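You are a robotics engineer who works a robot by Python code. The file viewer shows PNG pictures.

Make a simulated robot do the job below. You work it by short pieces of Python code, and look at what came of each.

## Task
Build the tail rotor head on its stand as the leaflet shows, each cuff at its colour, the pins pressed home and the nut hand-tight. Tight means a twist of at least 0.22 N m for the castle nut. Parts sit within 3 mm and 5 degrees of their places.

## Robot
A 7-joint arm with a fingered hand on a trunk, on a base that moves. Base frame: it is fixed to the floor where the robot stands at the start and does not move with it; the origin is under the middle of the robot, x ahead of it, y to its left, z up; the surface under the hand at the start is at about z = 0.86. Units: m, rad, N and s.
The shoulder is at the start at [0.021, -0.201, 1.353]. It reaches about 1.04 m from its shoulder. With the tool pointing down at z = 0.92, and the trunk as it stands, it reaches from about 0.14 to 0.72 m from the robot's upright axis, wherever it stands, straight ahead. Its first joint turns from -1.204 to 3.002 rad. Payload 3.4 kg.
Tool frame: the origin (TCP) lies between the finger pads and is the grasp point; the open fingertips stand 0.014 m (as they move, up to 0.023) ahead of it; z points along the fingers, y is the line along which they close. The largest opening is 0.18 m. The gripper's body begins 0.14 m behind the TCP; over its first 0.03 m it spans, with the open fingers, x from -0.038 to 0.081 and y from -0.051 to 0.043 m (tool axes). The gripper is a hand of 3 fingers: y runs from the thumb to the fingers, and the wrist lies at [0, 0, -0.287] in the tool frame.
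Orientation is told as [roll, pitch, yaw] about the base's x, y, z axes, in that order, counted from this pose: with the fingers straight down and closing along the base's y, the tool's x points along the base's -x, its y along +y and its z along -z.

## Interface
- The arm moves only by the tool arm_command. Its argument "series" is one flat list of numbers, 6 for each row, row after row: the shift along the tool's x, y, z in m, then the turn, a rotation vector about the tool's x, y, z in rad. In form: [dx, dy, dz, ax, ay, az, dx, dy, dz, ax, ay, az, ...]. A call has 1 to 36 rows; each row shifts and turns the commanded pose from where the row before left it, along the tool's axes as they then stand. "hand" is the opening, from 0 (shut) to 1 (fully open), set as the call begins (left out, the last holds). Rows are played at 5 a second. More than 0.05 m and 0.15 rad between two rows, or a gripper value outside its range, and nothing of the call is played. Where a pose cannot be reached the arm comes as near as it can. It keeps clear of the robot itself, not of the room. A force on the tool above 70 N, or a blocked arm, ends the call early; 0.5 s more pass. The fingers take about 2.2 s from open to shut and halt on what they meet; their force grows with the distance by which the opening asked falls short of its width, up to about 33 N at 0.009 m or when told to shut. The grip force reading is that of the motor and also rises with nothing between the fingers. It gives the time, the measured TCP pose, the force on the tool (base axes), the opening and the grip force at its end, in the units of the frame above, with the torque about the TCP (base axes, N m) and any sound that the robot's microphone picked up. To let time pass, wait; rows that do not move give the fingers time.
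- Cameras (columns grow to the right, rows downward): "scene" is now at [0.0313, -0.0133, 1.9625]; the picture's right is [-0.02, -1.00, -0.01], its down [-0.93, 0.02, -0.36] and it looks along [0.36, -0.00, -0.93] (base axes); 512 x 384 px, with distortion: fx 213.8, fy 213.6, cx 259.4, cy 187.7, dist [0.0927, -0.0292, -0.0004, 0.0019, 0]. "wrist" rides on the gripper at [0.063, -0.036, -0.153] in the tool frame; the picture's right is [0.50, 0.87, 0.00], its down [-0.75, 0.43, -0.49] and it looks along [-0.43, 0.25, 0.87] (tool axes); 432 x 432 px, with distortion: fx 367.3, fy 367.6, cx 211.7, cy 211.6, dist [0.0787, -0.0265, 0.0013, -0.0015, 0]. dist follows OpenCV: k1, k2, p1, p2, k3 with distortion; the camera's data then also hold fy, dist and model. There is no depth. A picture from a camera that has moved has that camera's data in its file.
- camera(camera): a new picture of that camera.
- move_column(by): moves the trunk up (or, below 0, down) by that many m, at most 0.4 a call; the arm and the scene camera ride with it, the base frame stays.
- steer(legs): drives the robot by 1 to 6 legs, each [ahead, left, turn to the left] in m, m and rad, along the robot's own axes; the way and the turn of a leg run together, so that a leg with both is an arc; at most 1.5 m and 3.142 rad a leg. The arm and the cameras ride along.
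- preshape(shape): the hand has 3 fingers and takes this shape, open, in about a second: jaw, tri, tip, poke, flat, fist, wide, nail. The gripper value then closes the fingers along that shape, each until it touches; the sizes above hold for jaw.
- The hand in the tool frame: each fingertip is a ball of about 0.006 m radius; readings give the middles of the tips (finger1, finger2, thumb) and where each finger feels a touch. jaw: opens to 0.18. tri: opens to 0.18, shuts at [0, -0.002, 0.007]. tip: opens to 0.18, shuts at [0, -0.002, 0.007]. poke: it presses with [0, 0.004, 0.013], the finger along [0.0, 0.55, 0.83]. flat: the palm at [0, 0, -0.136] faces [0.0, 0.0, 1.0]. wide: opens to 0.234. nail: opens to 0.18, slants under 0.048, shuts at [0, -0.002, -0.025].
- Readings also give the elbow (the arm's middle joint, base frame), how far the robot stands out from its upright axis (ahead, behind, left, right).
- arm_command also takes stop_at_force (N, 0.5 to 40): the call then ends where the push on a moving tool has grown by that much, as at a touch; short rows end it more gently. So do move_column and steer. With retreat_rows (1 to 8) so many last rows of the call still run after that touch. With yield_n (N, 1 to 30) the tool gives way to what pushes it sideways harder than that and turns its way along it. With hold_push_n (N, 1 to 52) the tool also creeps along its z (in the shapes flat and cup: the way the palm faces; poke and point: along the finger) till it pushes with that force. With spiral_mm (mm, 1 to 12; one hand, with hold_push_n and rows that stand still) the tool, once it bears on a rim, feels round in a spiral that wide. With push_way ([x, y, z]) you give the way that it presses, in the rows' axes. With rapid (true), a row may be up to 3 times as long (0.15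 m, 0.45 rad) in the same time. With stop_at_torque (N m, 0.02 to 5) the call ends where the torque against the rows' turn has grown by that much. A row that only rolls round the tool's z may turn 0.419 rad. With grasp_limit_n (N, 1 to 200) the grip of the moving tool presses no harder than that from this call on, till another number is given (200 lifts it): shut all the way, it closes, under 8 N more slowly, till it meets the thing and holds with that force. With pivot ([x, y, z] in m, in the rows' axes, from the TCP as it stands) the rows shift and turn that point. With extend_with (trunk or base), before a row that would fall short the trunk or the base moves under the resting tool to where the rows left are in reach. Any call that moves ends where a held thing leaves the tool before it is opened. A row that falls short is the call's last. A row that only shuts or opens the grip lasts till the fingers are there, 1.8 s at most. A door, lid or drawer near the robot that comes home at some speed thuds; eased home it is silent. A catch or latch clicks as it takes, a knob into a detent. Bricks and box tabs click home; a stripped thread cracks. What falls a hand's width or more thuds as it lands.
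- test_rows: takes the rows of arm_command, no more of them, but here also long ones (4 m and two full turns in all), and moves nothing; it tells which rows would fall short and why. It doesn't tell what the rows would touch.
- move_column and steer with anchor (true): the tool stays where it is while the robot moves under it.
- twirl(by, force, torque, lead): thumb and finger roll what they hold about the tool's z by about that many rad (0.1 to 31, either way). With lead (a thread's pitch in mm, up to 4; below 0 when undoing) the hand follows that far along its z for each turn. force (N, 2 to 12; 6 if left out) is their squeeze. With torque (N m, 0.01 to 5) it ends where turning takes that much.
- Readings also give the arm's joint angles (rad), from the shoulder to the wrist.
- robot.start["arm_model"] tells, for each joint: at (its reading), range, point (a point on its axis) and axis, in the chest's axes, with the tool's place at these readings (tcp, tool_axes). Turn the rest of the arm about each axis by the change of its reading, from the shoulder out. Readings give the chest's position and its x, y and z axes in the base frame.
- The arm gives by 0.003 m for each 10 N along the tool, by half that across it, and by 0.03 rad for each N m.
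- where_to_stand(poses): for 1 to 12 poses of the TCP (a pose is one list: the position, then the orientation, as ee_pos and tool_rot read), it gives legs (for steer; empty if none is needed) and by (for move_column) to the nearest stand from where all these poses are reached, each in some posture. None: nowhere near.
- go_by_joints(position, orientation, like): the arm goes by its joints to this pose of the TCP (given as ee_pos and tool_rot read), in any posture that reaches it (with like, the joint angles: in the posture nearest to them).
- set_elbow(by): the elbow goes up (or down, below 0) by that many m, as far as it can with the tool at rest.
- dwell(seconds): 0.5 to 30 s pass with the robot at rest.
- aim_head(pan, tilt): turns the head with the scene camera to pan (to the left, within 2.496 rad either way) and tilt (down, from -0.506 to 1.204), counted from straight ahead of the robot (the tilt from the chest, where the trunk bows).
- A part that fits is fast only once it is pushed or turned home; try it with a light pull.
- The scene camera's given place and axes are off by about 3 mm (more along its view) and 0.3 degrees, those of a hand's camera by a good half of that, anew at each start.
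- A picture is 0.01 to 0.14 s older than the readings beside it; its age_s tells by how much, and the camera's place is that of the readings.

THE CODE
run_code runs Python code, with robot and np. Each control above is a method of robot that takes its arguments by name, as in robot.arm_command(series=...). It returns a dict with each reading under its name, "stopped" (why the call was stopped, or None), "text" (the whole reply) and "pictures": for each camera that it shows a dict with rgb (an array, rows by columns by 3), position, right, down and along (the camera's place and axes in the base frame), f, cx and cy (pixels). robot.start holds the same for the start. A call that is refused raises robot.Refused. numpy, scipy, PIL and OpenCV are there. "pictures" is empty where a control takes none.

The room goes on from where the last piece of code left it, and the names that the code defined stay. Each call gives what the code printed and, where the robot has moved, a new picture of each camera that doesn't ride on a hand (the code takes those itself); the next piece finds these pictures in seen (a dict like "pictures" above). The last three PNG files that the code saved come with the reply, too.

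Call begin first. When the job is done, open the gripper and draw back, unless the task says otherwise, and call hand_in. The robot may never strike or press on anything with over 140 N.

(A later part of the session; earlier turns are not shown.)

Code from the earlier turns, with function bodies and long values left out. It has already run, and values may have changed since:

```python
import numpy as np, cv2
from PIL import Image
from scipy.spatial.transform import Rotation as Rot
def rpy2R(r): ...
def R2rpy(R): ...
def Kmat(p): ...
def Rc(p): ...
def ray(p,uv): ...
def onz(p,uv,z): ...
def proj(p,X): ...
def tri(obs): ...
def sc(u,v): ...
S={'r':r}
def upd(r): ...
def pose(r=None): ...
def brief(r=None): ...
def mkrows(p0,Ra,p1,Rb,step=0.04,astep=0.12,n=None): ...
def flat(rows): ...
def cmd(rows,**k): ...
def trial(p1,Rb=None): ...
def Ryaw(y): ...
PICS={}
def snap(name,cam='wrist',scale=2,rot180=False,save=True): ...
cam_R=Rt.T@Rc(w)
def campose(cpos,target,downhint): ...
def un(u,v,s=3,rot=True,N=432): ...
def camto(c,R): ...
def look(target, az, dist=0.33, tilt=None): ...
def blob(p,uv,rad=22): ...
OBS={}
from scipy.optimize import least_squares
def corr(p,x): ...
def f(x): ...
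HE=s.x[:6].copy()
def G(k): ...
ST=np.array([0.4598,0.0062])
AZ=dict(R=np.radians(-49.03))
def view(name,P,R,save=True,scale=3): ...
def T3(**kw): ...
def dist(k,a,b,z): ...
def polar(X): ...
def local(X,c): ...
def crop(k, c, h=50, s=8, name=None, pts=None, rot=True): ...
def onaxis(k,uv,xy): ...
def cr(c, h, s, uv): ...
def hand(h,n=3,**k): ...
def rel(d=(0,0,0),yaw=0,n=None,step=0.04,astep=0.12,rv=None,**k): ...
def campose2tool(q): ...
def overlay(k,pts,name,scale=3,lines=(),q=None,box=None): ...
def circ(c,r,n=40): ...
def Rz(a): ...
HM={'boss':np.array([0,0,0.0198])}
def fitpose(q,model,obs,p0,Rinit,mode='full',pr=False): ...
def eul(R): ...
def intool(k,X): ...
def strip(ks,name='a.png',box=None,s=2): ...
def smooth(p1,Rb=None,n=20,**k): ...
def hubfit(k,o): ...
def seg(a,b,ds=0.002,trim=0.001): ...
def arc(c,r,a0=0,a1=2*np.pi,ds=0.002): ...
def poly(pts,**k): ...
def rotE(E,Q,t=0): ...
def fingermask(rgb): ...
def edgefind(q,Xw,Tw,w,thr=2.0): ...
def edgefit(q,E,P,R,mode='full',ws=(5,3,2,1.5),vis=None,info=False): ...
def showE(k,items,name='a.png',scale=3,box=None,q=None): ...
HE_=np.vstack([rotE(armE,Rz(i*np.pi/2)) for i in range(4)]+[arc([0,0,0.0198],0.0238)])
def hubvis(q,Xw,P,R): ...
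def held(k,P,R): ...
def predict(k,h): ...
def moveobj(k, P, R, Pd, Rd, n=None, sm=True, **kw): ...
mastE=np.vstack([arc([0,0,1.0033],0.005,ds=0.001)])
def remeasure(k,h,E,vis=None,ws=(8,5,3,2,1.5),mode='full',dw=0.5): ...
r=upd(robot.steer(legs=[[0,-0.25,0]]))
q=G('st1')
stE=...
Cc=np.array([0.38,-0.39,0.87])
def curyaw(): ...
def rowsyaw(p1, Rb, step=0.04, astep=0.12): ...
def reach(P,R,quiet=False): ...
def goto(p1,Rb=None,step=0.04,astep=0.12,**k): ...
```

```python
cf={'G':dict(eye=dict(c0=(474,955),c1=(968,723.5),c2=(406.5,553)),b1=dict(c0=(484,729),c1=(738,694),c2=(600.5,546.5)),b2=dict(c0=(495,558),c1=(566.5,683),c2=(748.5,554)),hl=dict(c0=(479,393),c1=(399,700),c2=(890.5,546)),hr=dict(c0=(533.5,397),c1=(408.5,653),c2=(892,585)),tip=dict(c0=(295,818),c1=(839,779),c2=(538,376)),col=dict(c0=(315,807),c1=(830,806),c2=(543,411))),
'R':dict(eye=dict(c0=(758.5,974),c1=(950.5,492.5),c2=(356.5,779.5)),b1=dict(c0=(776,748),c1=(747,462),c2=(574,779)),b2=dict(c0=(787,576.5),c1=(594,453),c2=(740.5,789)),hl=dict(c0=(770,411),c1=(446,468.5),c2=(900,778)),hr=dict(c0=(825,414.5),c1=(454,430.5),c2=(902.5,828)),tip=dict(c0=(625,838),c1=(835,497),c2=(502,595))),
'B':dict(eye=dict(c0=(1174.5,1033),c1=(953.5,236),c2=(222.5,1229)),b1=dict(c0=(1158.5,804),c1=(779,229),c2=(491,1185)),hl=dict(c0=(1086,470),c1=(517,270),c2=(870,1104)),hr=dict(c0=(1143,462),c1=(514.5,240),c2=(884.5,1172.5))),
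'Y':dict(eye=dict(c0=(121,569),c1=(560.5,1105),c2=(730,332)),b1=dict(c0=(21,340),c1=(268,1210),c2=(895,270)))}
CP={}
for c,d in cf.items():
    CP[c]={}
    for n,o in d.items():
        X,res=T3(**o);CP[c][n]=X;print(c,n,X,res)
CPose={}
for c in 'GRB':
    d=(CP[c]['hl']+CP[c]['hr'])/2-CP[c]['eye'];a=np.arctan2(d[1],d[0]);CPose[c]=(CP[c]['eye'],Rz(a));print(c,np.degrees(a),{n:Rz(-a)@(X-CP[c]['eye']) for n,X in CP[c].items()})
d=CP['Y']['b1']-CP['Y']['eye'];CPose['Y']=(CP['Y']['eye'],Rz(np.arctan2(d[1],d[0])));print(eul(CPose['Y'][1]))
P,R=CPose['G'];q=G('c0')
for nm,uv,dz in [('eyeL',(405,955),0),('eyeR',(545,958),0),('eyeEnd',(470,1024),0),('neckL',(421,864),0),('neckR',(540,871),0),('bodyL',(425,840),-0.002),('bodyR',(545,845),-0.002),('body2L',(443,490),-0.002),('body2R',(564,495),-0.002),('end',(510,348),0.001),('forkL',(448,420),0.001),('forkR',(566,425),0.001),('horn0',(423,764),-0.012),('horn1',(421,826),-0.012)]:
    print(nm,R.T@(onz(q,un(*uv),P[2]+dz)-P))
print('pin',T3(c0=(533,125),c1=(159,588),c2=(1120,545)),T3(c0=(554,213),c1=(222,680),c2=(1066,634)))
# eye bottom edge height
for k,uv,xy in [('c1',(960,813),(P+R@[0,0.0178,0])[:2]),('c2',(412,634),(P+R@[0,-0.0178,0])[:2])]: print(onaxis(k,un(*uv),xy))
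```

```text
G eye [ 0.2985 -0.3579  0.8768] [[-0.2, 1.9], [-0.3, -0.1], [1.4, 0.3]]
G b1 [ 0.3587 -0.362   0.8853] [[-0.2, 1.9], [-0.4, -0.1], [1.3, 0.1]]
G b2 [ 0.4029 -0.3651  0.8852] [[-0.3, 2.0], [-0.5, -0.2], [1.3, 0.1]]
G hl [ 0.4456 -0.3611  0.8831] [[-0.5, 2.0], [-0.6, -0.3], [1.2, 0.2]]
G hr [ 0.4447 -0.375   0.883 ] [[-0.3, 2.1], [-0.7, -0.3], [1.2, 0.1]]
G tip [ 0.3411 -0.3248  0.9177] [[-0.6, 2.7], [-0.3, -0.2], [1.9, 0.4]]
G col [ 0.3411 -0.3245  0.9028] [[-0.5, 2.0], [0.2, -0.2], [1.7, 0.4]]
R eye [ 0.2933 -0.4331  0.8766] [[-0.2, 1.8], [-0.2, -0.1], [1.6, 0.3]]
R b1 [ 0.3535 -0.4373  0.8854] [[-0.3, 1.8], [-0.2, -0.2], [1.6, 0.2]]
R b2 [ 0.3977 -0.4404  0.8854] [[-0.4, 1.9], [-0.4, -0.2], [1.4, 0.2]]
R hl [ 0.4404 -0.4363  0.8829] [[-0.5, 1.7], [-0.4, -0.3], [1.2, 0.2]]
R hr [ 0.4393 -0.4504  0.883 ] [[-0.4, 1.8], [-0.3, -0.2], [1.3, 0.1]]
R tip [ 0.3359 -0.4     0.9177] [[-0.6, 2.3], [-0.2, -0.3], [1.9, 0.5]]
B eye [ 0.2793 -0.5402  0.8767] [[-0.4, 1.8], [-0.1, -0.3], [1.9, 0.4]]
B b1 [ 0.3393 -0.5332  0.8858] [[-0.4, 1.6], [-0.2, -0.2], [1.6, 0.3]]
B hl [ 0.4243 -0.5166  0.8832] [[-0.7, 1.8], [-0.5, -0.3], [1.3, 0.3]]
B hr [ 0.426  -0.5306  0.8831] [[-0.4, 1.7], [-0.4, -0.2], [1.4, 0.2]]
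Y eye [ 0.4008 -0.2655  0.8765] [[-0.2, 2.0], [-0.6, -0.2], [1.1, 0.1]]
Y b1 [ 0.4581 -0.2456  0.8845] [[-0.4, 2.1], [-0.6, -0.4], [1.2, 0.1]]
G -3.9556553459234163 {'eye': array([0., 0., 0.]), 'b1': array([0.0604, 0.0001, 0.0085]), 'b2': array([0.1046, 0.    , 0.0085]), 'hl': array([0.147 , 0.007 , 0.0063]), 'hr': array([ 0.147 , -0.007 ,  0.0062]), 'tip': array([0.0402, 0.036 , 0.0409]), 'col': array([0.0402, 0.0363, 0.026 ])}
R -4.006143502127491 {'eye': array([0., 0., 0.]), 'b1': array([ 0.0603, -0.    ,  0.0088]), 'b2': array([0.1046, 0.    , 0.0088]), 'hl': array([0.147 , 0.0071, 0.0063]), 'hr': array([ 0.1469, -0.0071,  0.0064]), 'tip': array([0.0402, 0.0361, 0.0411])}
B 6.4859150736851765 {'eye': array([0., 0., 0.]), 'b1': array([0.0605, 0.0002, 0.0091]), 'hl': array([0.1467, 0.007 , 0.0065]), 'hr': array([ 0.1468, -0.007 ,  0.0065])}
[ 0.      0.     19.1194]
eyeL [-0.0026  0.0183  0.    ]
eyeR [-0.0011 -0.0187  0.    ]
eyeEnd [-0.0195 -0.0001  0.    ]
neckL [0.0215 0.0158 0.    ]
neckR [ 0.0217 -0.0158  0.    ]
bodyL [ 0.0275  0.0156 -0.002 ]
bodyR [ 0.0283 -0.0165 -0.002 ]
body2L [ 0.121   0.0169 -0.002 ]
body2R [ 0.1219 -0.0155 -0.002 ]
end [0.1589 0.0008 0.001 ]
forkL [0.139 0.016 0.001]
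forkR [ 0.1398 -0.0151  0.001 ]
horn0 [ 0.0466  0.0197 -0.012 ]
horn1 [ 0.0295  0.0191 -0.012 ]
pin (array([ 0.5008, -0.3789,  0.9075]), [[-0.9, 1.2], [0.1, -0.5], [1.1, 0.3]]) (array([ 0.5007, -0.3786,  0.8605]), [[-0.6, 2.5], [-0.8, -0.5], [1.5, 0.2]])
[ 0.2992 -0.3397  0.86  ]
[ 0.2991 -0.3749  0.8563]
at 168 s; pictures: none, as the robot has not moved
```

```python
D=[]
for k,q in PICS.items():
    if q['rgb'].shape[0]!=432 or k in('tmp',): continue
    pt,Rt=q['pose'];D.append(np.r_[Rt.T@(np.array(q['position'])-pt),Rot.from_matrix(cam_R.T@Rt.T@Rc(q)).as_rotvec()])
D=np.array(D);print(D.mean(0),D.std(0))
CT=D.mean(0)[:3];CR=cam_R@Rot.from_rotvec(D.mean(0)[3:]).as_matrix()
ALL={}
for n,o in OBS.items(): ALL['s'+n]=[(k,np.array(uv)) for k,uv in o]
hobs=dict(R=dict(h0=(573.5,421),h1=(953.5,536),h2=(799.5,937)),Y=dict(h0=(388,695),h1=(594.5,364),h2=(942,599),h3=(725,584)),B=dict(h0=(750.5,861),h1=(423.5,723),h2=(606.5,469.5),h3=(341,807)),G=dict(h0=(896.5,544),h1=(781,894),h2=(420.5,760.5),h3=(594.5,1259)),boss=dict(h0=(652,573),h1=(691,627.5),h2=(693.5,637),h3=(670,833)))
for n,o in hobs.items(): ALL['h'+n]=[(k,np.array(un(*uv))) for k,uv in o.items()]
for c,d in cf.items():
    for n,o in d.items():
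        if n not in('tip','col'): ALL[c+n]=[(k,np.array(un(*uv))) for k,uv in o.items()]
ks=sorted({k for o in ALL.values() for k,_ in o});nm=list(ALL)
X0=np.concatenate([tri([(G(k),uv) for k,uv in ALL[n]])[0] for n in nm])
def fromtool(q):
    pt,Rt=q['pose'];q2=dict(q);q2['position']=pt+Rt@CT;q2['right'],q2['down'],q2['along']=(Rt@CR).T;return q2
def avgq(q,wt=0.5):
    a=fromtool(q);q2=dict(q);q2['position']=(1-wt)*np.array(q['position'])+wt*a['position']
    R=Rc(q)@Rot.from_rotvec(wt*Rot.from_matrix(Rc(q).T@Rc(a)).as_rotvec()).as_matrix();q2['right'],q2['down'],q2['along']=R.T;return q2
for wt in [0,0.25,0.5,1.0]:
    B={k:avgq(PICS[k],wt) for k in ks}
    def f(x):
        Q={k:corr(B[k],x[:6]) for k in ks};Xs=x[6:].reshape(-1,3);res=[]
        for k in ks:
            idx=[(i,uv) for i,n in enumerate(nm) for kk,uv in ALL[n] if kk==k]
            res+=list(((proj(Q[k],Xs[[i for i,_ in idx]])-np.array([uv for _,uv in idx]))*np.sqrt(4/len(idx))).ravel())
        return np.array(res+list(x[:3]/0.002*1.5)+list(x[3:6]/0.003*1.5))
    s=least_squares(f,np.r_[HE,X0],x_scale=0.001);print(wt,s.x[:6],np.sqrt(np.mean(s.fun**2)))
```

```text
[ 0.0625 -0.0357 -0.153   0.0017  0.001   0.0018] [0.0013 0.0017 0.0012 0.0016 0.0014 0.0013]
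0 [ 0.0004  0.0003 -0.0017 -0.     -0.0015  0.0012] 0.43687963790529377
0.25 [-0.0001  0.0001 -0.0009 -0.0002 -0.0008  0.0008] 0.4624139280756413
0.5 [-0.0007 -0.     -0.0002 -0.0003 -0.0002  0.0005] 0.6218292639894504
1.0 [-0.0018 -0.0004  0.001  -0.0005  0.0011 -0.0002] 1.0906481582564576
at 168 s; pictures: none, as the robot has not moved
```

```python
def f0(x,B):
    Q={k:corr(B[k],x[:6]) for k in ks};Xs=x[6:].reshape(-1,3);res=[]
    for k in ks:
        idx=[(i,uv) for i,n in enumerate(nm) for kk,uv in ALL[n] if kk==k]
        res+=list(((proj(Q[k],Xs[[i for i,_ in idx]])-np.array([uv for _,uv in idx]))*np.sqrt(4/len(idx))).ravel())
    return np.array(res+list(x[:3]/0.002*1.5)+list(x[3:6]/0.003*1.5))
s=least_squares(f0,np.r_[HE,X0],x_scale=0.001,args=(PICS,));HE=s.x[:6].copy();XB=dict(zip(nm,s.x[6:].reshape(-1,3)))
for n in nm: print(n,XB[n])
goto([0.40,-0.35,1.06],Ryaw(0.9))
az=np.radians(86);el=np.radians(30);Ct=np.r_[ST+[0,-0.05],0.925]
P,R=campose(Ct-0.33*np.array([np.cos(az)*np.cos(el),np.sin(az)*np.cos(el),-np.sin(el)]),Ct,[0,0,1]);print(P,R2rpy(R));t=trial(P,R)
```

```text
sY [0.57   0.1019 0.8698]
sR [ 0.5557 -0.104   0.8693]
sG [ 0.3502 -0.0893  0.8691]
sB [0.3644 0.1167 0.8692]
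stop [0.46   0.006  1.0059]
hR [0.3526 0.2571 0.8919]
hY [0.395  0.3438 0.8927]
hB [0.3081 0.3861 0.8923]
hG [0.2659 0.2988 0.8919]
hboss [0.3304 0.3212 0.9121]
Geye [ 0.2988 -0.3579  0.8792]
Gb1 [ 0.3591 -0.3621  0.8878]
Gb2 [ 0.4032 -0.3652  0.8878]
Ghl [ 0.446  -0.3612  0.8857]
Ghr [ 0.445  -0.3751  0.8855]
Reye [ 0.2937 -0.4331  0.8789]
Rb1 [ 0.354  -0.4373  0.8878]
Rb2 [ 0.3981 -0.4404  0.8878]
Rhl [ 0.4408 -0.4363  0.8854]
Rhr [ 0.4398 -0.4504  0.8854]
Beye [ 0.2797 -0.5403  0.8787]
Bb1 [ 0.3398 -0.5332  0.8878]
Bhl [ 0.4248 -0.5166  0.8853]
Bhr [ 0.4265 -0.5306  0.8852]
Yeye [ 0.4011 -0.2656  0.8789]
Yb1 [ 0.4584 -0.2458  0.887 ]
[ 0.448  -0.1894  0.9925] [ 0.2866 -0.4533  0.9109]
every row is in reach
fingertips at the last pose, as now bent (base frame): [[0.362, -0.22, 0.963], [0.455, -0.102, 1.037], [0.528, -0.231, 0.963]]
at 169 s; pictures: scene
```

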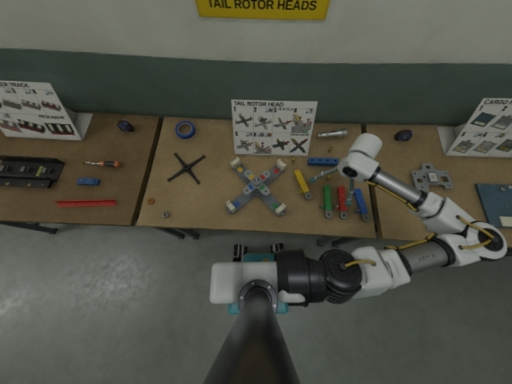

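```python
ST=np.array([0.4601,0.0063])
stE[:,2]=0.8694;mastE[:,2]=1.0059
goto(P+[0,-0.02,0.04],R);view('s7',P,R,save=False)
Ph,Rh,e=edgefit(G('s7'),HE_,np.r_[ST,0.9415],Rz(AZ['R']+0.012),vis=hubvis,mode='xyzyaw');print(Ph,eul(Rh),e)
Image.fromarray(PICS['s7']['rgb']).rotate(180).crop((0,130,432,330)).resize((432*4,800),Image.LANCZOS).save('a.png')
Image.fromarray(PICS['s7']['rgb']).rotate(180).crop((136,150,296,250)).resize((1600,1000),Image.BICUBIC).save('b.png')
```

```text
t 171.6 pos [0.4503, -0.1896, 0.9936] rot [0.286, -0.45, 0.912] F [1.1, 0.3, -0.1] T [-0.04, 0.01, 0.02] w 0.1801 gf 0.0 stop None
[0.4604 0.0047 0.9429] [  0.       0.     -48.1313] (272, 300, 0.22)
at 172 s; pictures: scene, a.png, b.png
```

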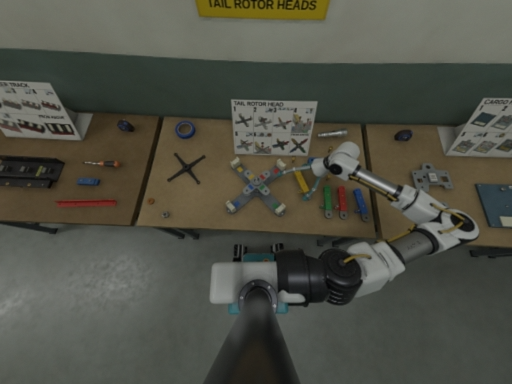

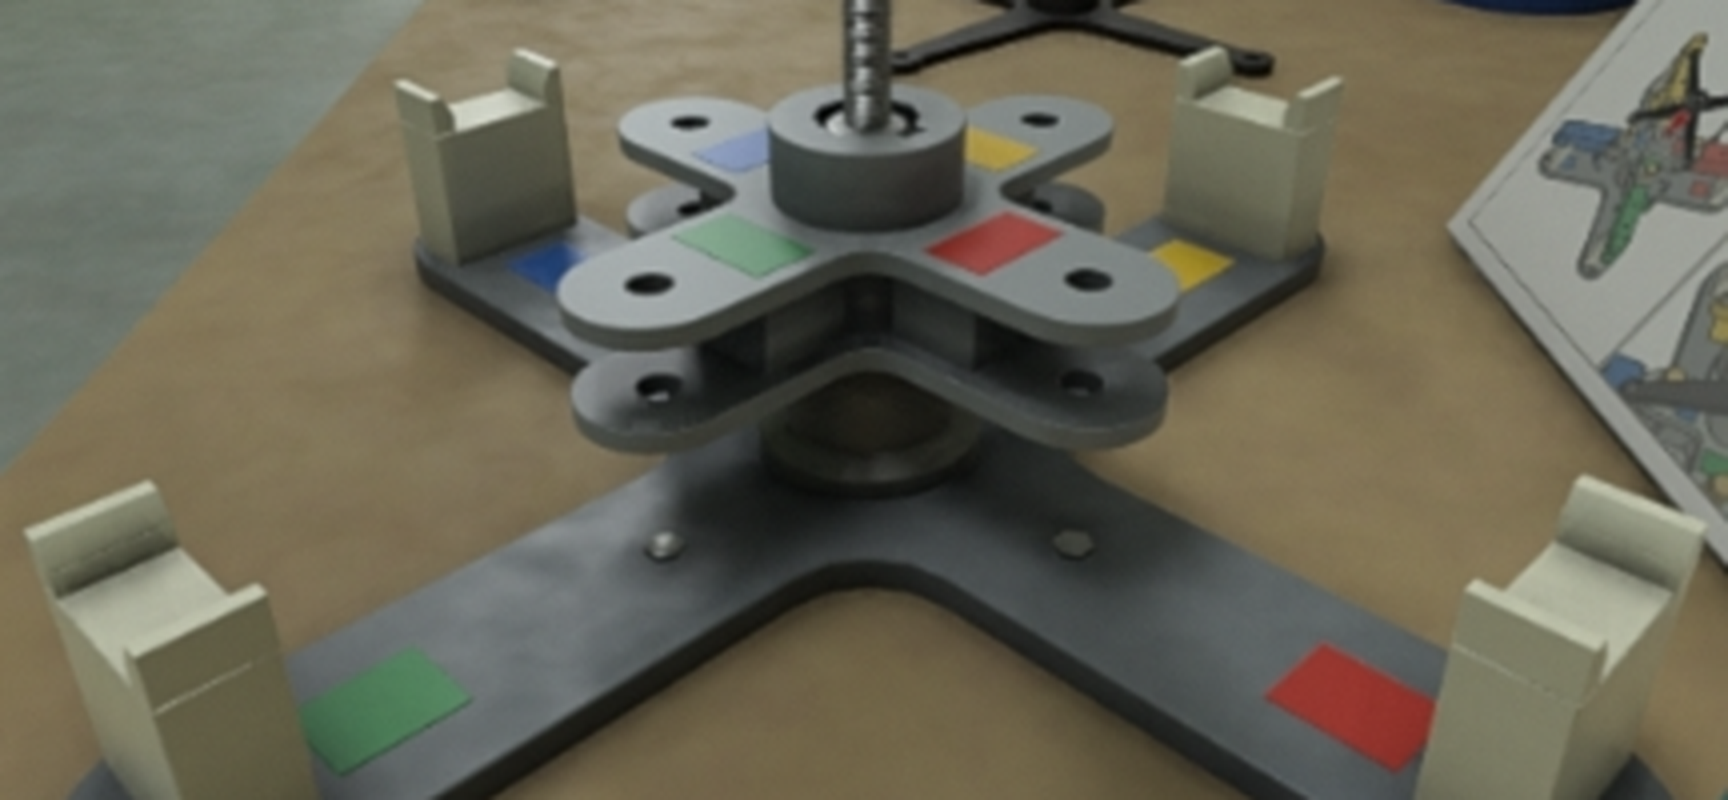

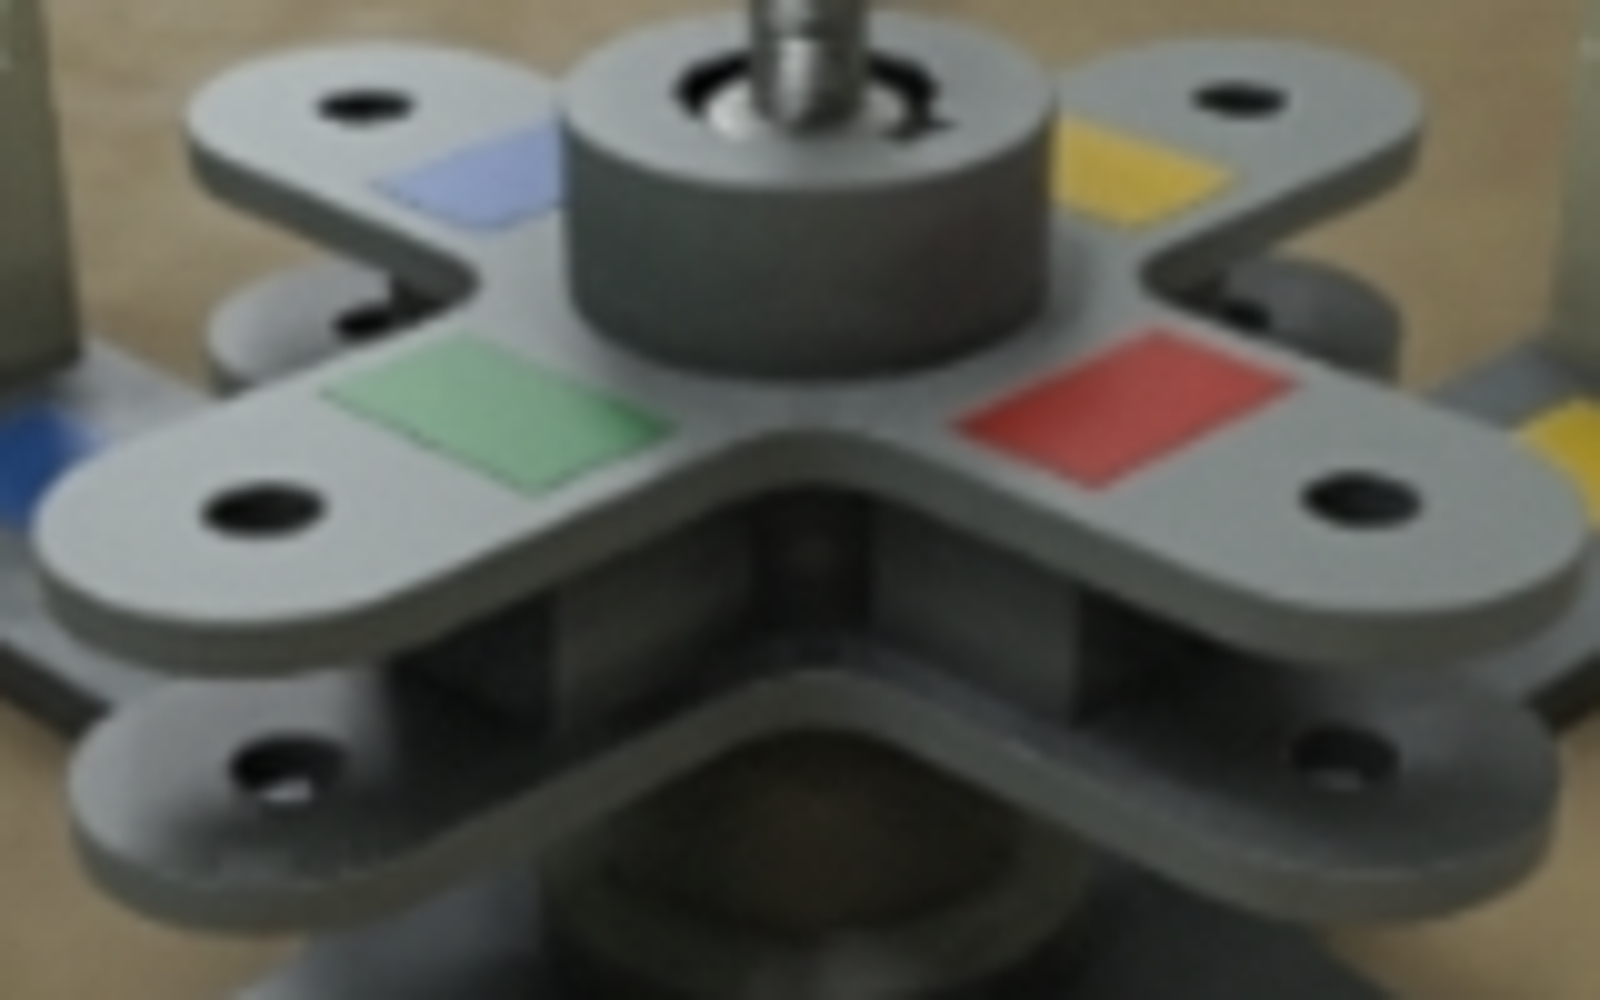

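```python
q=G('s7')
def ub(u,v): return (431-(136+(u+.5)/10-.5),431-(150+(v+.5)/10-.5))
def ua(u,v): return (431-((u+.5)/4-.5),431-(130+(v+.5)/4-.5))
def zon(uv,xy): return round(onaxis('s7',uv,xy)[2]-Ph[2],4)
cam=np.array(q['position'])
for c,pts in [('G',[(265,510),(288,765),(245,622),(250,675),(270,888),(272,935)]),('R',[(1361,498),(1346,757),(1390,612),(1386,665),(1370,876),(1366,923)])]:
    h=(Ph+Rh@HM[c])[:2];print(c,'holes',[zon(ub(*p_),h) for p_ in pts[:2]])
    fr=onz(q,ub(*pts[2]),Ph[2]);print('front r',np.linalg.norm(fr[:2]-h),[zon(ub(*p_),fr[:2]) for p_ in pts[2:]])
fr=onz(q,ub(812,428),Ph[2]);print('armpit',np.linalg.norm(fr[:2]-Ph[:2]),[zon(ub(812,v),fr[:2]) for v in (428,482,672,727)])
for uv in [(548,738),(1072,722)]: print('block',Rh.T@(onz(q,ub(*uv),Ph[2]-0.0253)-Ph))
# cradles
Ps,Rs,e=edgefit(q,stE,np.r_[ST,0],Rz(AZ['R']),mode='xyyaw');print(Ps,eul(Rs),e)
for c,base,ups in [('B',(458,261),[(445,138)]),('B',(577,222),[(563,110),(560,65)]),('Y',(1278,262),[(1300,134),(1299,100)]),('Y',(1163,213),[(1176,96),(1180,60)])]:
    X=onz(q,ua(*base),0.8694);print(c,local(X,c),[round(onaxis('s7',ua(*u_),X[:2])[2],4) for u_ in ups])
for zf in [0.9155,0.917]:
  print(zf,[local(onz(q,ua(*uv),zf),'G') for uv in [(62,598),(180,547),(157,712),(278,653)]],[local(onz(q,ua(*uv),zf),'R') for uv in [(1553,543),(1670,594),(1453,647),(1572,700)]])
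print([local(onz(q,ua(*uv),0.928),'G') for uv in [(25,532),(150,481),(137,657),(265,596)]])
```

```text
G holes [np.float64(0.0001), np.float64(-0.0261)]
front r 0.02001036948032018 [np.float64(0.0), np.float64(-0.0051), np.float64(-0.0263), np.float64(-0.0312)]
R holes [np.float64(0.0001), np.float64(-0.0264)]
front r 0.02036733879873827 [np.float64(0.0), np.float64(-0.0051), np.float64(-0.0262), np.float64(-0.0311)]
armpit 0.03293190760779655 [np.float64(0.0), np.float64(-0.0055), np.float64(-0.0258), np.float64(-0.0318)]
block [ 0.0147 -0.0495 -0.0253]
block [ 0.0476 -0.014  -0.0253]
[0.4608 0.006  0.    ] [  0.      0.    -48.795] (102, 149, 0.24)
B [0.1742 0.0211 0.8694] [np.float64(0.913)]
B [ 0.1718 -0.0251  0.8694] [np.float64(0.9111), np.float64(0.9268)]
Y [ 0.1716 -0.0221  0.8694] [np.float64(0.9148), np.float64(0.9259)]
Y [0.1773 0.0282 0.8694] [np.float64(0.9132), np.float64(0.9258)]
0.9155 [array([ 0.1903, -0.0171,  0.9155]), array([ 0.1692, -0.017 ,  0.9155]), array([0.1906, 0.0247, 0.9155]), array([0.1702, 0.0252, 0.9155])] [array([0.1698, 0.0177, 0.9155]), array([0.191 , 0.0175, 0.9155]), array([ 0.1705, -0.0239,  0.9155]), array([ 0.1902, -0.0224,  0.9155])]
0.917 [array([ 0.1907, -0.0149,  0.917 ]), array([ 0.1698, -0.0148,  0.917 ]), array([0.191 , 0.0265, 0.917 ]), array([0.1707, 0.027 , 0.917 ])] [array([0.1704, 0.0155, 0.917 ]), array([0.1914, 0.0153, 0.917 ]), array([ 0.1711, -0.0257,  0.917 ]), array([ 0.1907, -0.0242,  0.917 ])]
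[array([ 0.1912, -0.0228,  0.928 ]), array([ 0.1693, -0.0231,  0.928 ]), array([0.1909, 0.0252, 0.928 ]), array([0.1698, 0.0251, 0.928 ])]
at 172 s; pictures: none, as the robot has not moved
```

```python
TAB=0.861
cuffE=np.vstack([arc([0,0,0],0.0056,ds=0.001),arc([0,0,0],0.0186,np.radians(85),np.radians(275),ds=0.0015),seg([0.003,0.0184,0],[0.021,0.0158,0]),seg([0.003,-0.0184,0],[0.021,-0.0158,0]),
  arc([0.0604,0,0.0082],0.0029,ds=0.001),arc([0.1046,0,0.0082],0.0029,ds=0.001),arc([0.147,0.007,0.0064],0.003,ds=0.001),arc([0.147,-0.007,0.0064],0.003,ds=0.001),seg([0.159,-0.008,0.0064],[0.159,0.008,0.0064])])
for c in 'GRB':
    d=(XB[c+'hl']+XB[c+'hr'])/2-XB[c+'eye'];CPose[c]=(XB[c+'eye'],Rz(np.arctan2(d[1],d[0])))
CPose['Y']=(XB['Yeye'],CPose['Y'][1])
def grasp_pose(P,R,xt=0.062,yt=-0.0063,z=0.8833):
    a=np.arctan2(R[1,0],R[0,0]);X=P+R@[xt,yt,0];X[2]=z;return X,Ryaw(a-np.pi)
rel([0,-0.05,0.07])
goto([0.40,-0.40,1.06],Ryaw(-1.0))
X,Rg=grasp_pose(*CPose['B']);print(X,R2rpy(Rg))
if reach(X+[0,0,0.08],Rg):
    goto(X+[0,0,0.08],Rg,hand=0.40);upd(robot.dwell(seconds=0.5));snap('b0',save=False);brief();print(S['r']['joint angles'],S['r']['elbow']);print(reach(X,Rg))
    P,R,e=edgefit(G('b0'),cuffE,*CPose['B'],mode='xyyaw');print(P,eul(R),e);showE('b0',[(cuffE,P,R)])
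```

```text
[ 0.342  -0.5395  0.8833] [ 0.      0.     -3.0278]
t 181.6 pos [0.3398, -0.5399, 0.964] rot [0.008, -0.002, -3.024] F [0.1, 0.2, -0.1] T [0.02, -0.03, 0.01] w 0.0717 gf 0.0 stop None
[0.953, 1.749, -1.3, 2.143, 1.457, -1.23, 1.885] [-0.0062, -0.5791, 1.3779]
True
[ 0.2803 -0.5389  0.8787] [0.     0.     6.5224] (111, 124, 0.3)
at 182 s; pictures: scene, a.png
```

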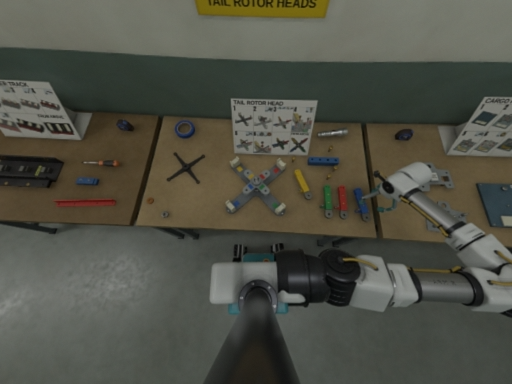

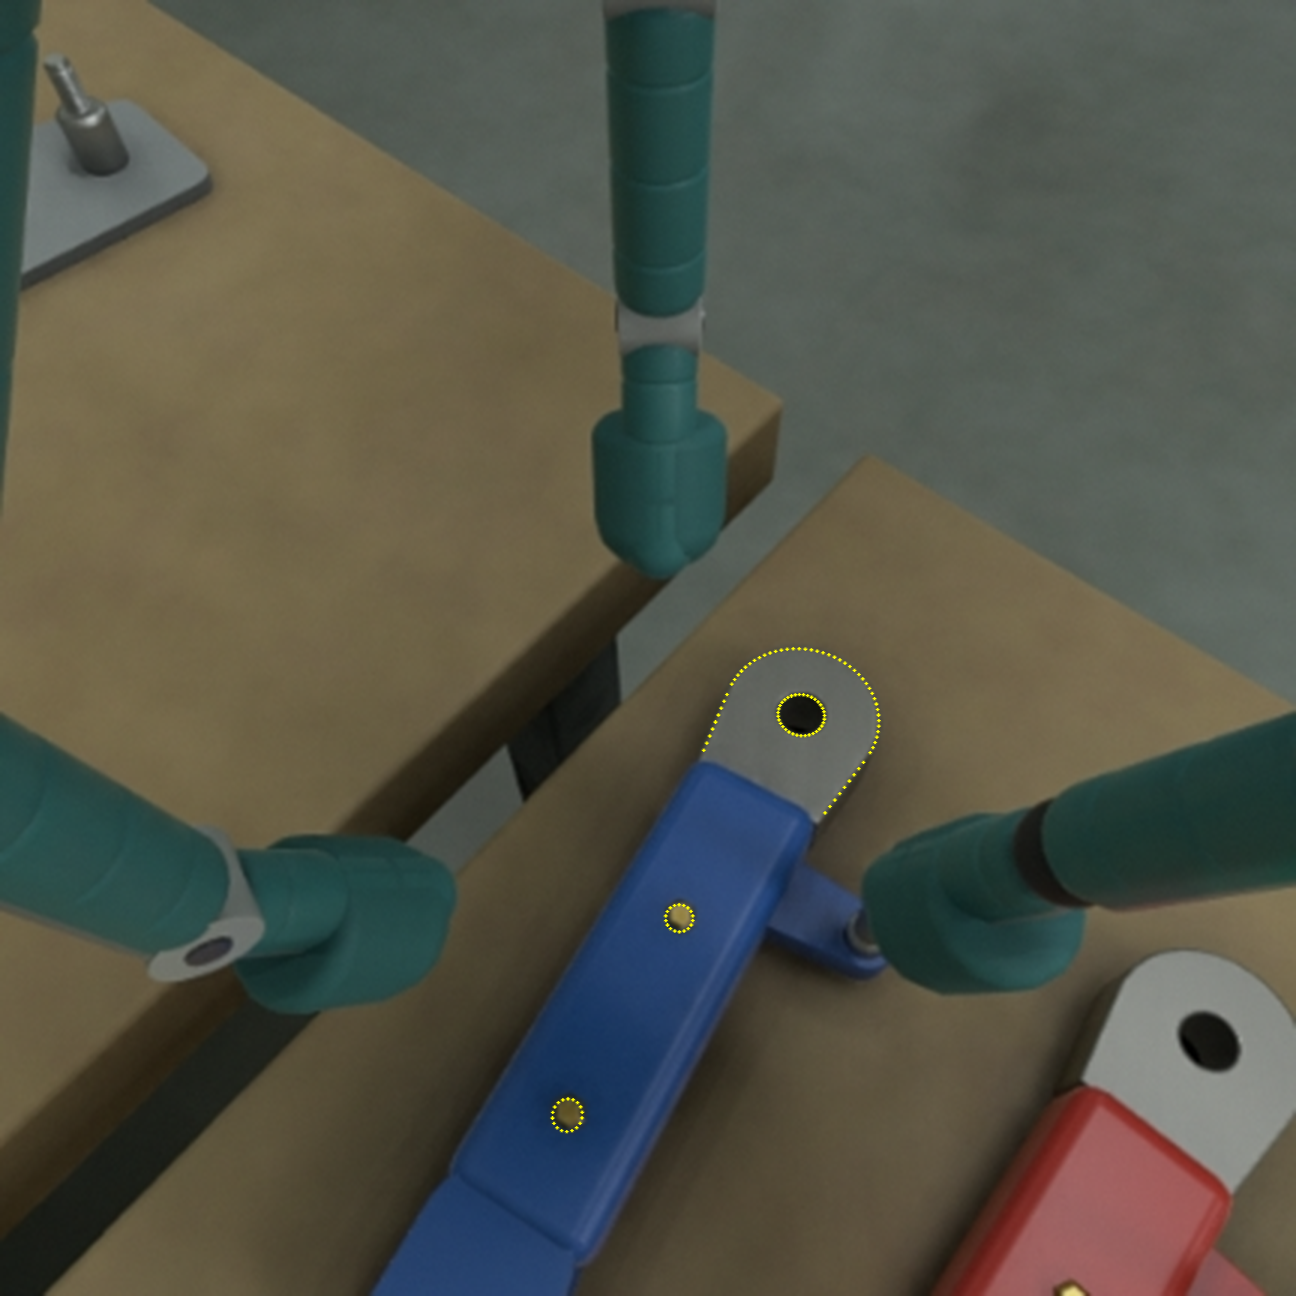

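```python
def movetool(k,X,Rg,n=None,**kw):
    # relative move: from the tool pose as the camera's data of picture k give it, to (X,Rg)
    pt,Rt=campose2tool(PICS[k]);p0,Ra=pose()
    return cmd(mkrows(p0,Ra,p0+(np.array(X)-pt),Rg@Rt.T@Ra,n=n),**kw)
X,Rg=grasp_pose(P,R)
movetool('b0',X+[0,0,0.022],Rg,n=5,stop_at_force=3);brief()
upd(robot.dwell(seconds=0.5));snap('b1',save=False)
P,R,e=edgefit(G('b1'),cuffE,P,R,mode='xyyaw');print(P,eul(R),e,campose2tool(PICS['b1'])[0]);showE('b1',[(cuffE,P,R)],scale=2)
```

```text
t 184.5 pos [0.3456, -0.5401, 0.906] rot [-0.001, 0.005, -3.026] F [0.2, 0.7, 0.6] T [-0.03, 0.0, 0.01] w 0.0717 gf 0.1 stop None
[ 0.2815 -0.5403  0.8787] [0.     0.     6.5945] (120, 138, 0.26) [ 0.3459 -0.539   0.9057]
at 185 s; pictures: scene, a.png
```

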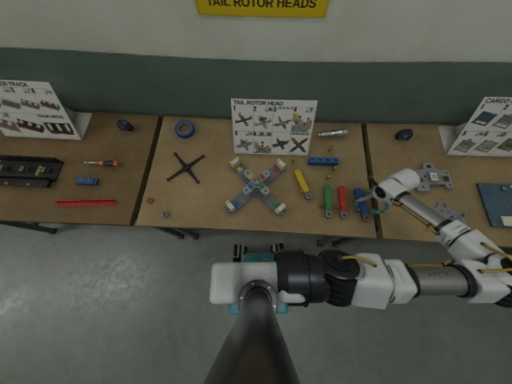

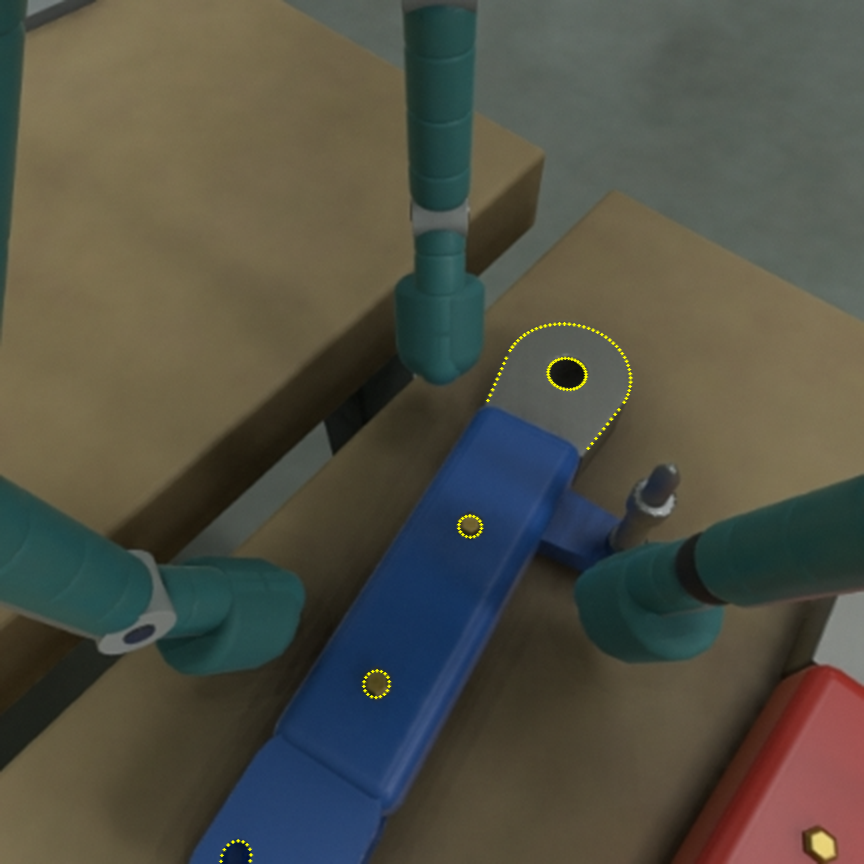

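```python
X,Rg=grasp_pose(P,R,xt=0.063)
movetool('b1',X,Rg,n=3,stop_at_force=3);brief()
r=hand(0.0,n=10,grasp_limit_n=200);brief();print(r['fingertips'],r.get('touch'))
snap('b2',save=False)
P,R,e=edgefit(G('b2'),cuffE,P,R,mode='xyzyaw');print(P,eul(R),e,campose2tool(PICS['b2'])[0]);hb=held('b2',P,R);print(hb[0],eul(hb[1]))
r=rel([0,0,0.008],n=6);r=upd(robot.dwell(seconds=1.5));brief();print(r.get('mean force'),r['fingertips'],r.get('touch'))
P,R,hb2=remeasure('b3',hb,cuffE,ws=(5,3,2,1.5));print(hb2[0],eul(hb2[1]))
a=Image.new('RGB',(1728,864));a.paste(showE('b2',[(cuffE,*predict('b2',hb))],None,2),(0,0));a.paste(showE('b3',[(cuffE,P,R)],None,2),(864,0));a.save('a.png')
```

```text
t 186.4 pos [0.345, -0.5404, 0.8818] rot [-0.001, 0.005, -3.026] F [0.5, 0.0, -0.1] T [-0.01, -0.02, -0.03] w 0.0717 gf 0.1 stop None
t 190.6 pos [0.3436, -0.5411, 0.8819] rot [0.001, 0.005, -3.026] F [-0.6, 0.5, -0.8] T [-0.04, 0.01, -0.01] w 0.0388 gf 32.8 stop None
[[0.0055, 0.007, 0.0018], [-0.0018, 0.0076, 0.0014], [-0.0006, -0.0312, 0.0059]] [[0.0046, 0.0054, 0.0052], [-0.0007, 0.0044, 0.0051], [0.0, -0.0274, 0.0058]]
[ 0.2805 -0.5377  0.88  ] [0.     0.     6.6722] (73, 107, 0.23) [ 0.3439 -0.5397  0.882 ]
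[-0.0627 -0.0093  0.0018] [179.9109  -0.1852  -0.0749]
t 194.2 pos [0.3431, -0.5411, 0.8914] rot [0.002, 0.002, -3.035] F [-0.4, -0.7, -2.9] T [-0.07, 0.0, 0.03] w 0.038 gf 32.5 stop None
[0.14, 0.2, -3.56] [[0.0066, 0.007, 0.003], [-0.0017, 0.0077, 0.0031], [-0.0006, -0.0312, 0.0059]] [[0.006, 0.0047, 0.0049], [-0.0006, 0.0057, 0.0051], [0.0003, -0.0276, 0.0058]]
b3 [ 0.2811 -0.5389  0.8882] [-0.5415  3.9402  6.0884] (81, 108, 0.24)
[-0.0637 -0.0081  0.0028] [179.4131  -4.0482  -0.0477]
at 195 s; pictures: scene, a.png
```

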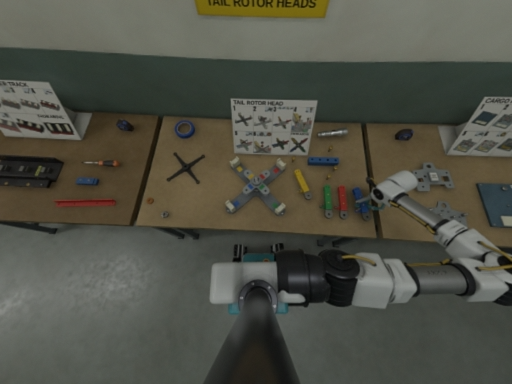

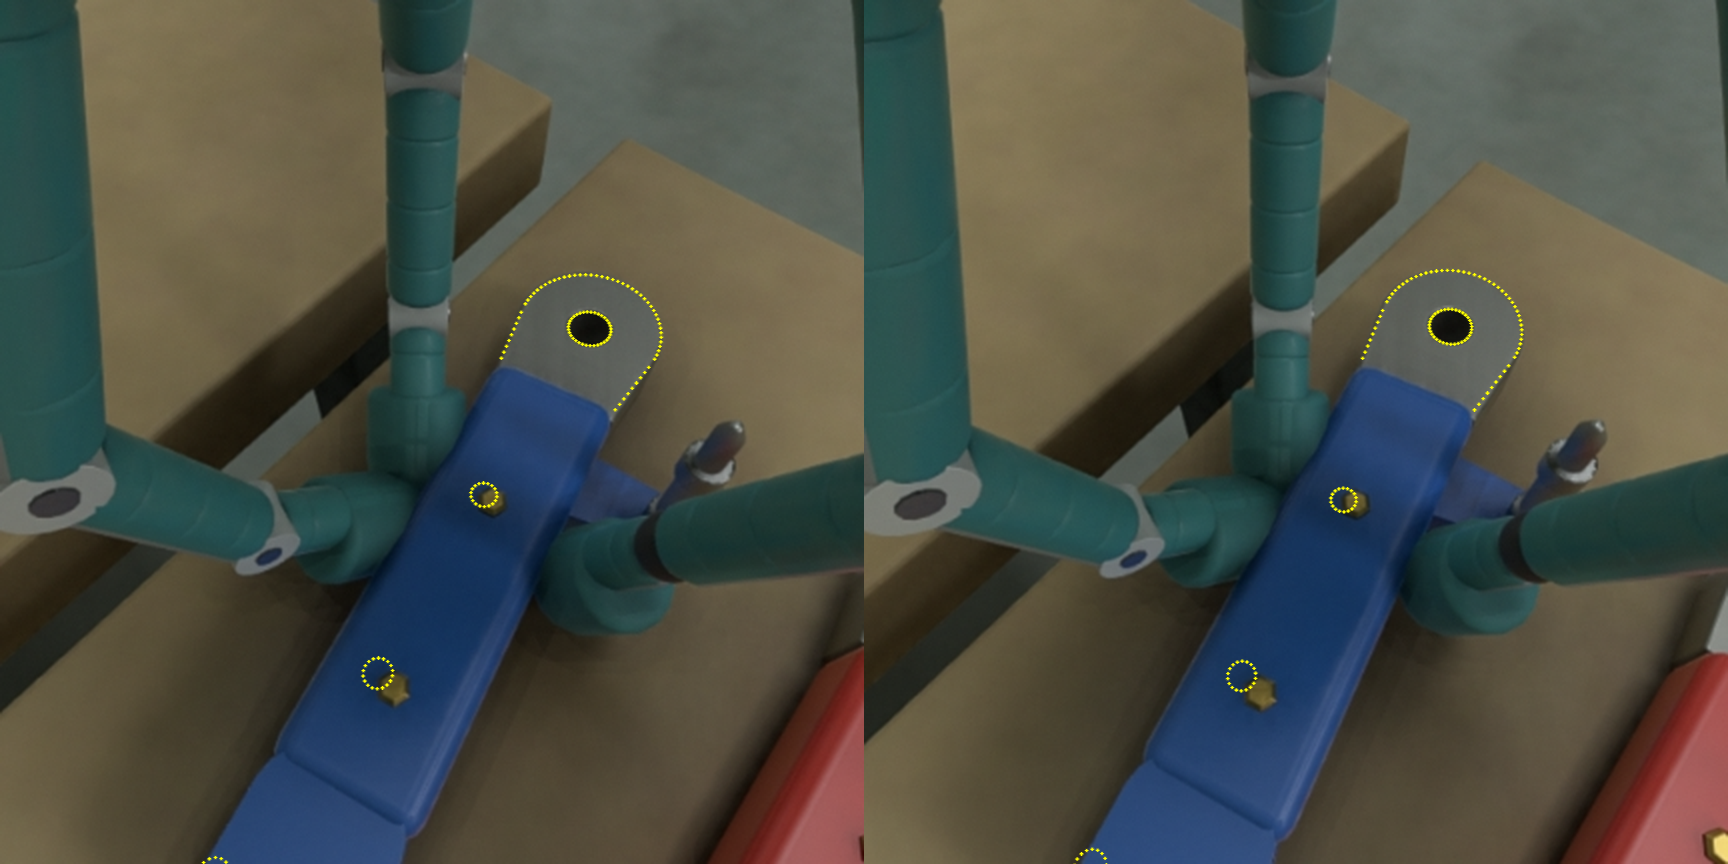

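```python
CM=dict(eye=np.zeros(3),b1=np.array([0.0604,0,0.0087]),b2=np.array([0.1046,0,0.0087]),tip=np.array([0.0402,0.0361,0.041]))
def x15(d): return {k:(v[0]*1.5+.25,v[1]*1.5+.25) for k,v in d.items()}
def studE(q,P,R):
    o=R.T@(np.array(q['position'])-P);c=np.array([0.0402,0.0361,0]);d=(o-c)[:2];d/=np.linalg.norm(d);n=np.array([-d[1],d[0],0])
    return np.vstack([seg(c+s_*n*0.003+[0,0,0.029],c+s_*n*0.003+[0,0,0.037],ds=0.001) for s_ in(1,-1)])
for k,o in [('b1',dict(eye=(567,373),b1=(470,525),b2=(376,682),tip=(669,470))),('b2',dict(eye=(590,328),b1=(491,499),b2=(395,687),tip=(734,428))),('b3',dict(eye=(586,326),b1=(490,502),b2=(397,691),tip=(731,427)))]:
    P,R,e=fitpose(G(k),CM,x15(o),P,R,pr=True);print(k,P,eul(R),e)
    P2,R2,e=edgefit(G(k),cuffE,P,R,ws=(2,1.5));print(k,P2,eul(R2),e)
Image.fromarray(PICS['b3']['rgb']).rotate(180).crop((160,120,400,380)).resize((1200,1300),Image.BICUBIC).save('a.png')
```

```text
{'eye': [-0.0, -0.0], 'b1': [0.1, 0.0], 'b2': [-0.0, -0.0], 'tip': [-0.0, -0.0]}
b1 [ 0.2812 -0.5403  0.8784] [-0.0085  0.2441  6.4521] 0.03454965254222454
b1 [ 0.2815 -0.5403  0.8786] [-1.0365  0.1044  6.5262] (116, 139, 0.22)
{'eye': [0.3, 0.3], 'b1': [-0.6, -0.9], 'b2': [0.4, 0.4], 'tip': [-0.1, 0.1]}
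b2 [ 0.2808 -0.5376  0.8806] [-1.4811  1.1346  8.7351] 0.4676781022993165
b2 [ 0.2812 -0.5376  0.881 ] [-3.7435  0.7369  8.8545] (103, 128, 0.22)
{'eye': [0.2, 0.2], 'b1': [-0.6, -0.4], 'b2': [0.3, 0.2], 'tip': [0.0, 0.0]}
b3 [ 0.2827 -0.5385  0.8903] [-1.1772  1.9473  9.1329] 0.2816949230387752
b3 [ 0.2826 -0.5386  0.8902] [-1.543   3.0164  9.1747] (94, 130, 0.26)
at 195 s; pictures: a.png
```

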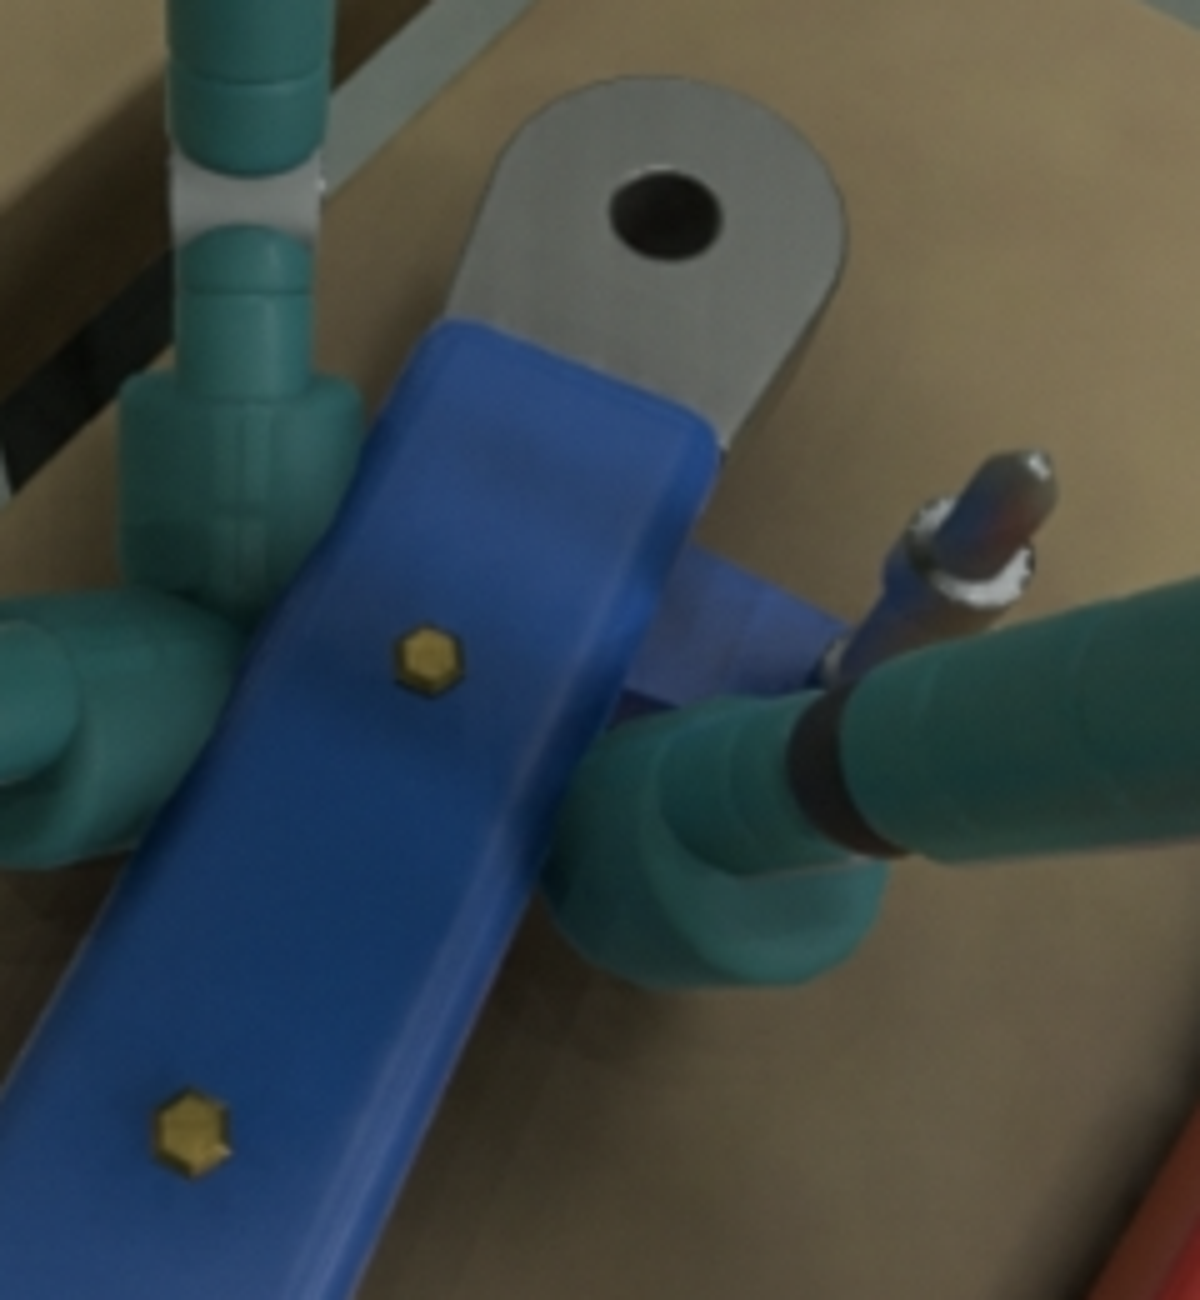

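```python
def cuffmodel(q,P,R,eye=True):
    o=R.T@(np.array(q['position'])-P);c=np.array([0.0402,0.0361,0]);d=(o-c)[:2];a=np.arctan2(d[1],d[0]);d/=np.linalg.norm(d);n=np.array([-d[1],d[0],0])
    E=[seg(c+s_*n*0.0029+[0,0,0.028],c+s_*n*0.0029+[0,0,0.037],ds=0.0007,trim=0) for s_ in(1,-1)]
    E.append(arc(c+[0,0,0.026],0.0048,a-1.6,a+1.6,ds=0.0008));E.append(arc(c+[0,0,0.041],0.0016,a+np.pi-1.2,a+np.pi+1.2,ds=0.0005))
    E+=[arc([0.0604,0,0.0078],0.0029,ds=0.0008),arc([0.1046,0,0.0078],0.0029,ds=0.0008),arc([0.147,0.007,0.0064],0.003,ds=0.001),arc([0.147,-0.007,0.0064],0.003,ds=0.001)]
    if eye: E+=[arc([0,0,0],0.0055,ds=0.001),arc([0,0,0],0.0186,np.radians(85),np.radians(275),ds=0.002),seg([0.003,0.0184,0],[0.021,0.0158,0]),seg([0.003,-0.0184,0],[0.021,-0.0158,0])]
    return np.vstack(E)
for k,o in [('b1',dict(eye=(567,373),b1=(470,525),b2=(376,682),tip=(669,470))),('b2',dict(eye=(590,328),b1=(491,499),b2=(395,687),tip=(734,428))),('b3',dict(eye=(586,326),b1=(490,502),b2=(397,691),tip=(731,427)))]:
    P,R,e=fitpose(G(k),CM,x15(o),P,R);print(k,P,eul(R),e)
    P,R,e=edgefit(G(k),cuffmodel(G(k),P,R),P,R,ws=(2,1.5));print(k,P,eul(R),e)
hb=held('b3',P,R)
def cuffmeas(k,h,eye=True,ws=(6,4,2,1.5),dw=0.5,vis=None):
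    if dw: upd(robot.dwell(seconds=dw))
    snap(k,save=False);q=G(k);P,R=predict(k,h)
    P,R,e=edgefit(q,cuffmodel(q,P,R,eye),P,R,ws=ws,vis=vis);h=held(k,P,R);print(k,P,eul(R),e,'in hand',h[0],eul(h[1]));return P,R,h
smooth(pose()[0]+[0,0,0.02],n=6)
P,R,hb=cuffmeas('b4',hb,dw=3);print(S['r']['mean force'],S['r']['fingertips'])
showE('b4',[(cuffmodel(G('b4'),P,R),P,R)],scale=5,box=(800,600,2000,1900))
```

```text
b1 [ 0.2812 -0.5403  0.8784] [-0.0085  0.2441  6.4521] 0.03454965254226549
b1 [ 0.2815 -0.5403  0.8786] [-0.1016  0.0667  6.5724] (151, 178, 0.25)
b2 [ 0.2808 -0.5376  0.8806] [-1.4811  1.1346  8.7351] 0.4676781022993105
b2 [ 0.2813 -0.5376  0.8811] [-1.5276  0.5423  9.0016] (131, 168, 0.33)
b3 [ 0.2827 -0.5385  0.8903] [-1.1772  1.9473  9.1329] 0.28169492303877197
b3 [ 0.2828 -0.5384  0.8905] [-1.0439  2.4681  9.215 ] (126, 166, 0.24)
b4 [ 0.2806 -0.5377  0.9102] [-1.2048  3.5713  9.2735] (127, 160, 0.23) in hand [-0.0625 -0.0083  0.0011] [178.8213  -3.6413  -3.0764]
[0.11, 0.04, -3.39] [[0.0066, 0.007, 0.003], [-0.0017, 0.0077, 0.0031], [-0.0006, -0.0312, 0.0059]]
at 199 s; pictures: scene, a.png
```

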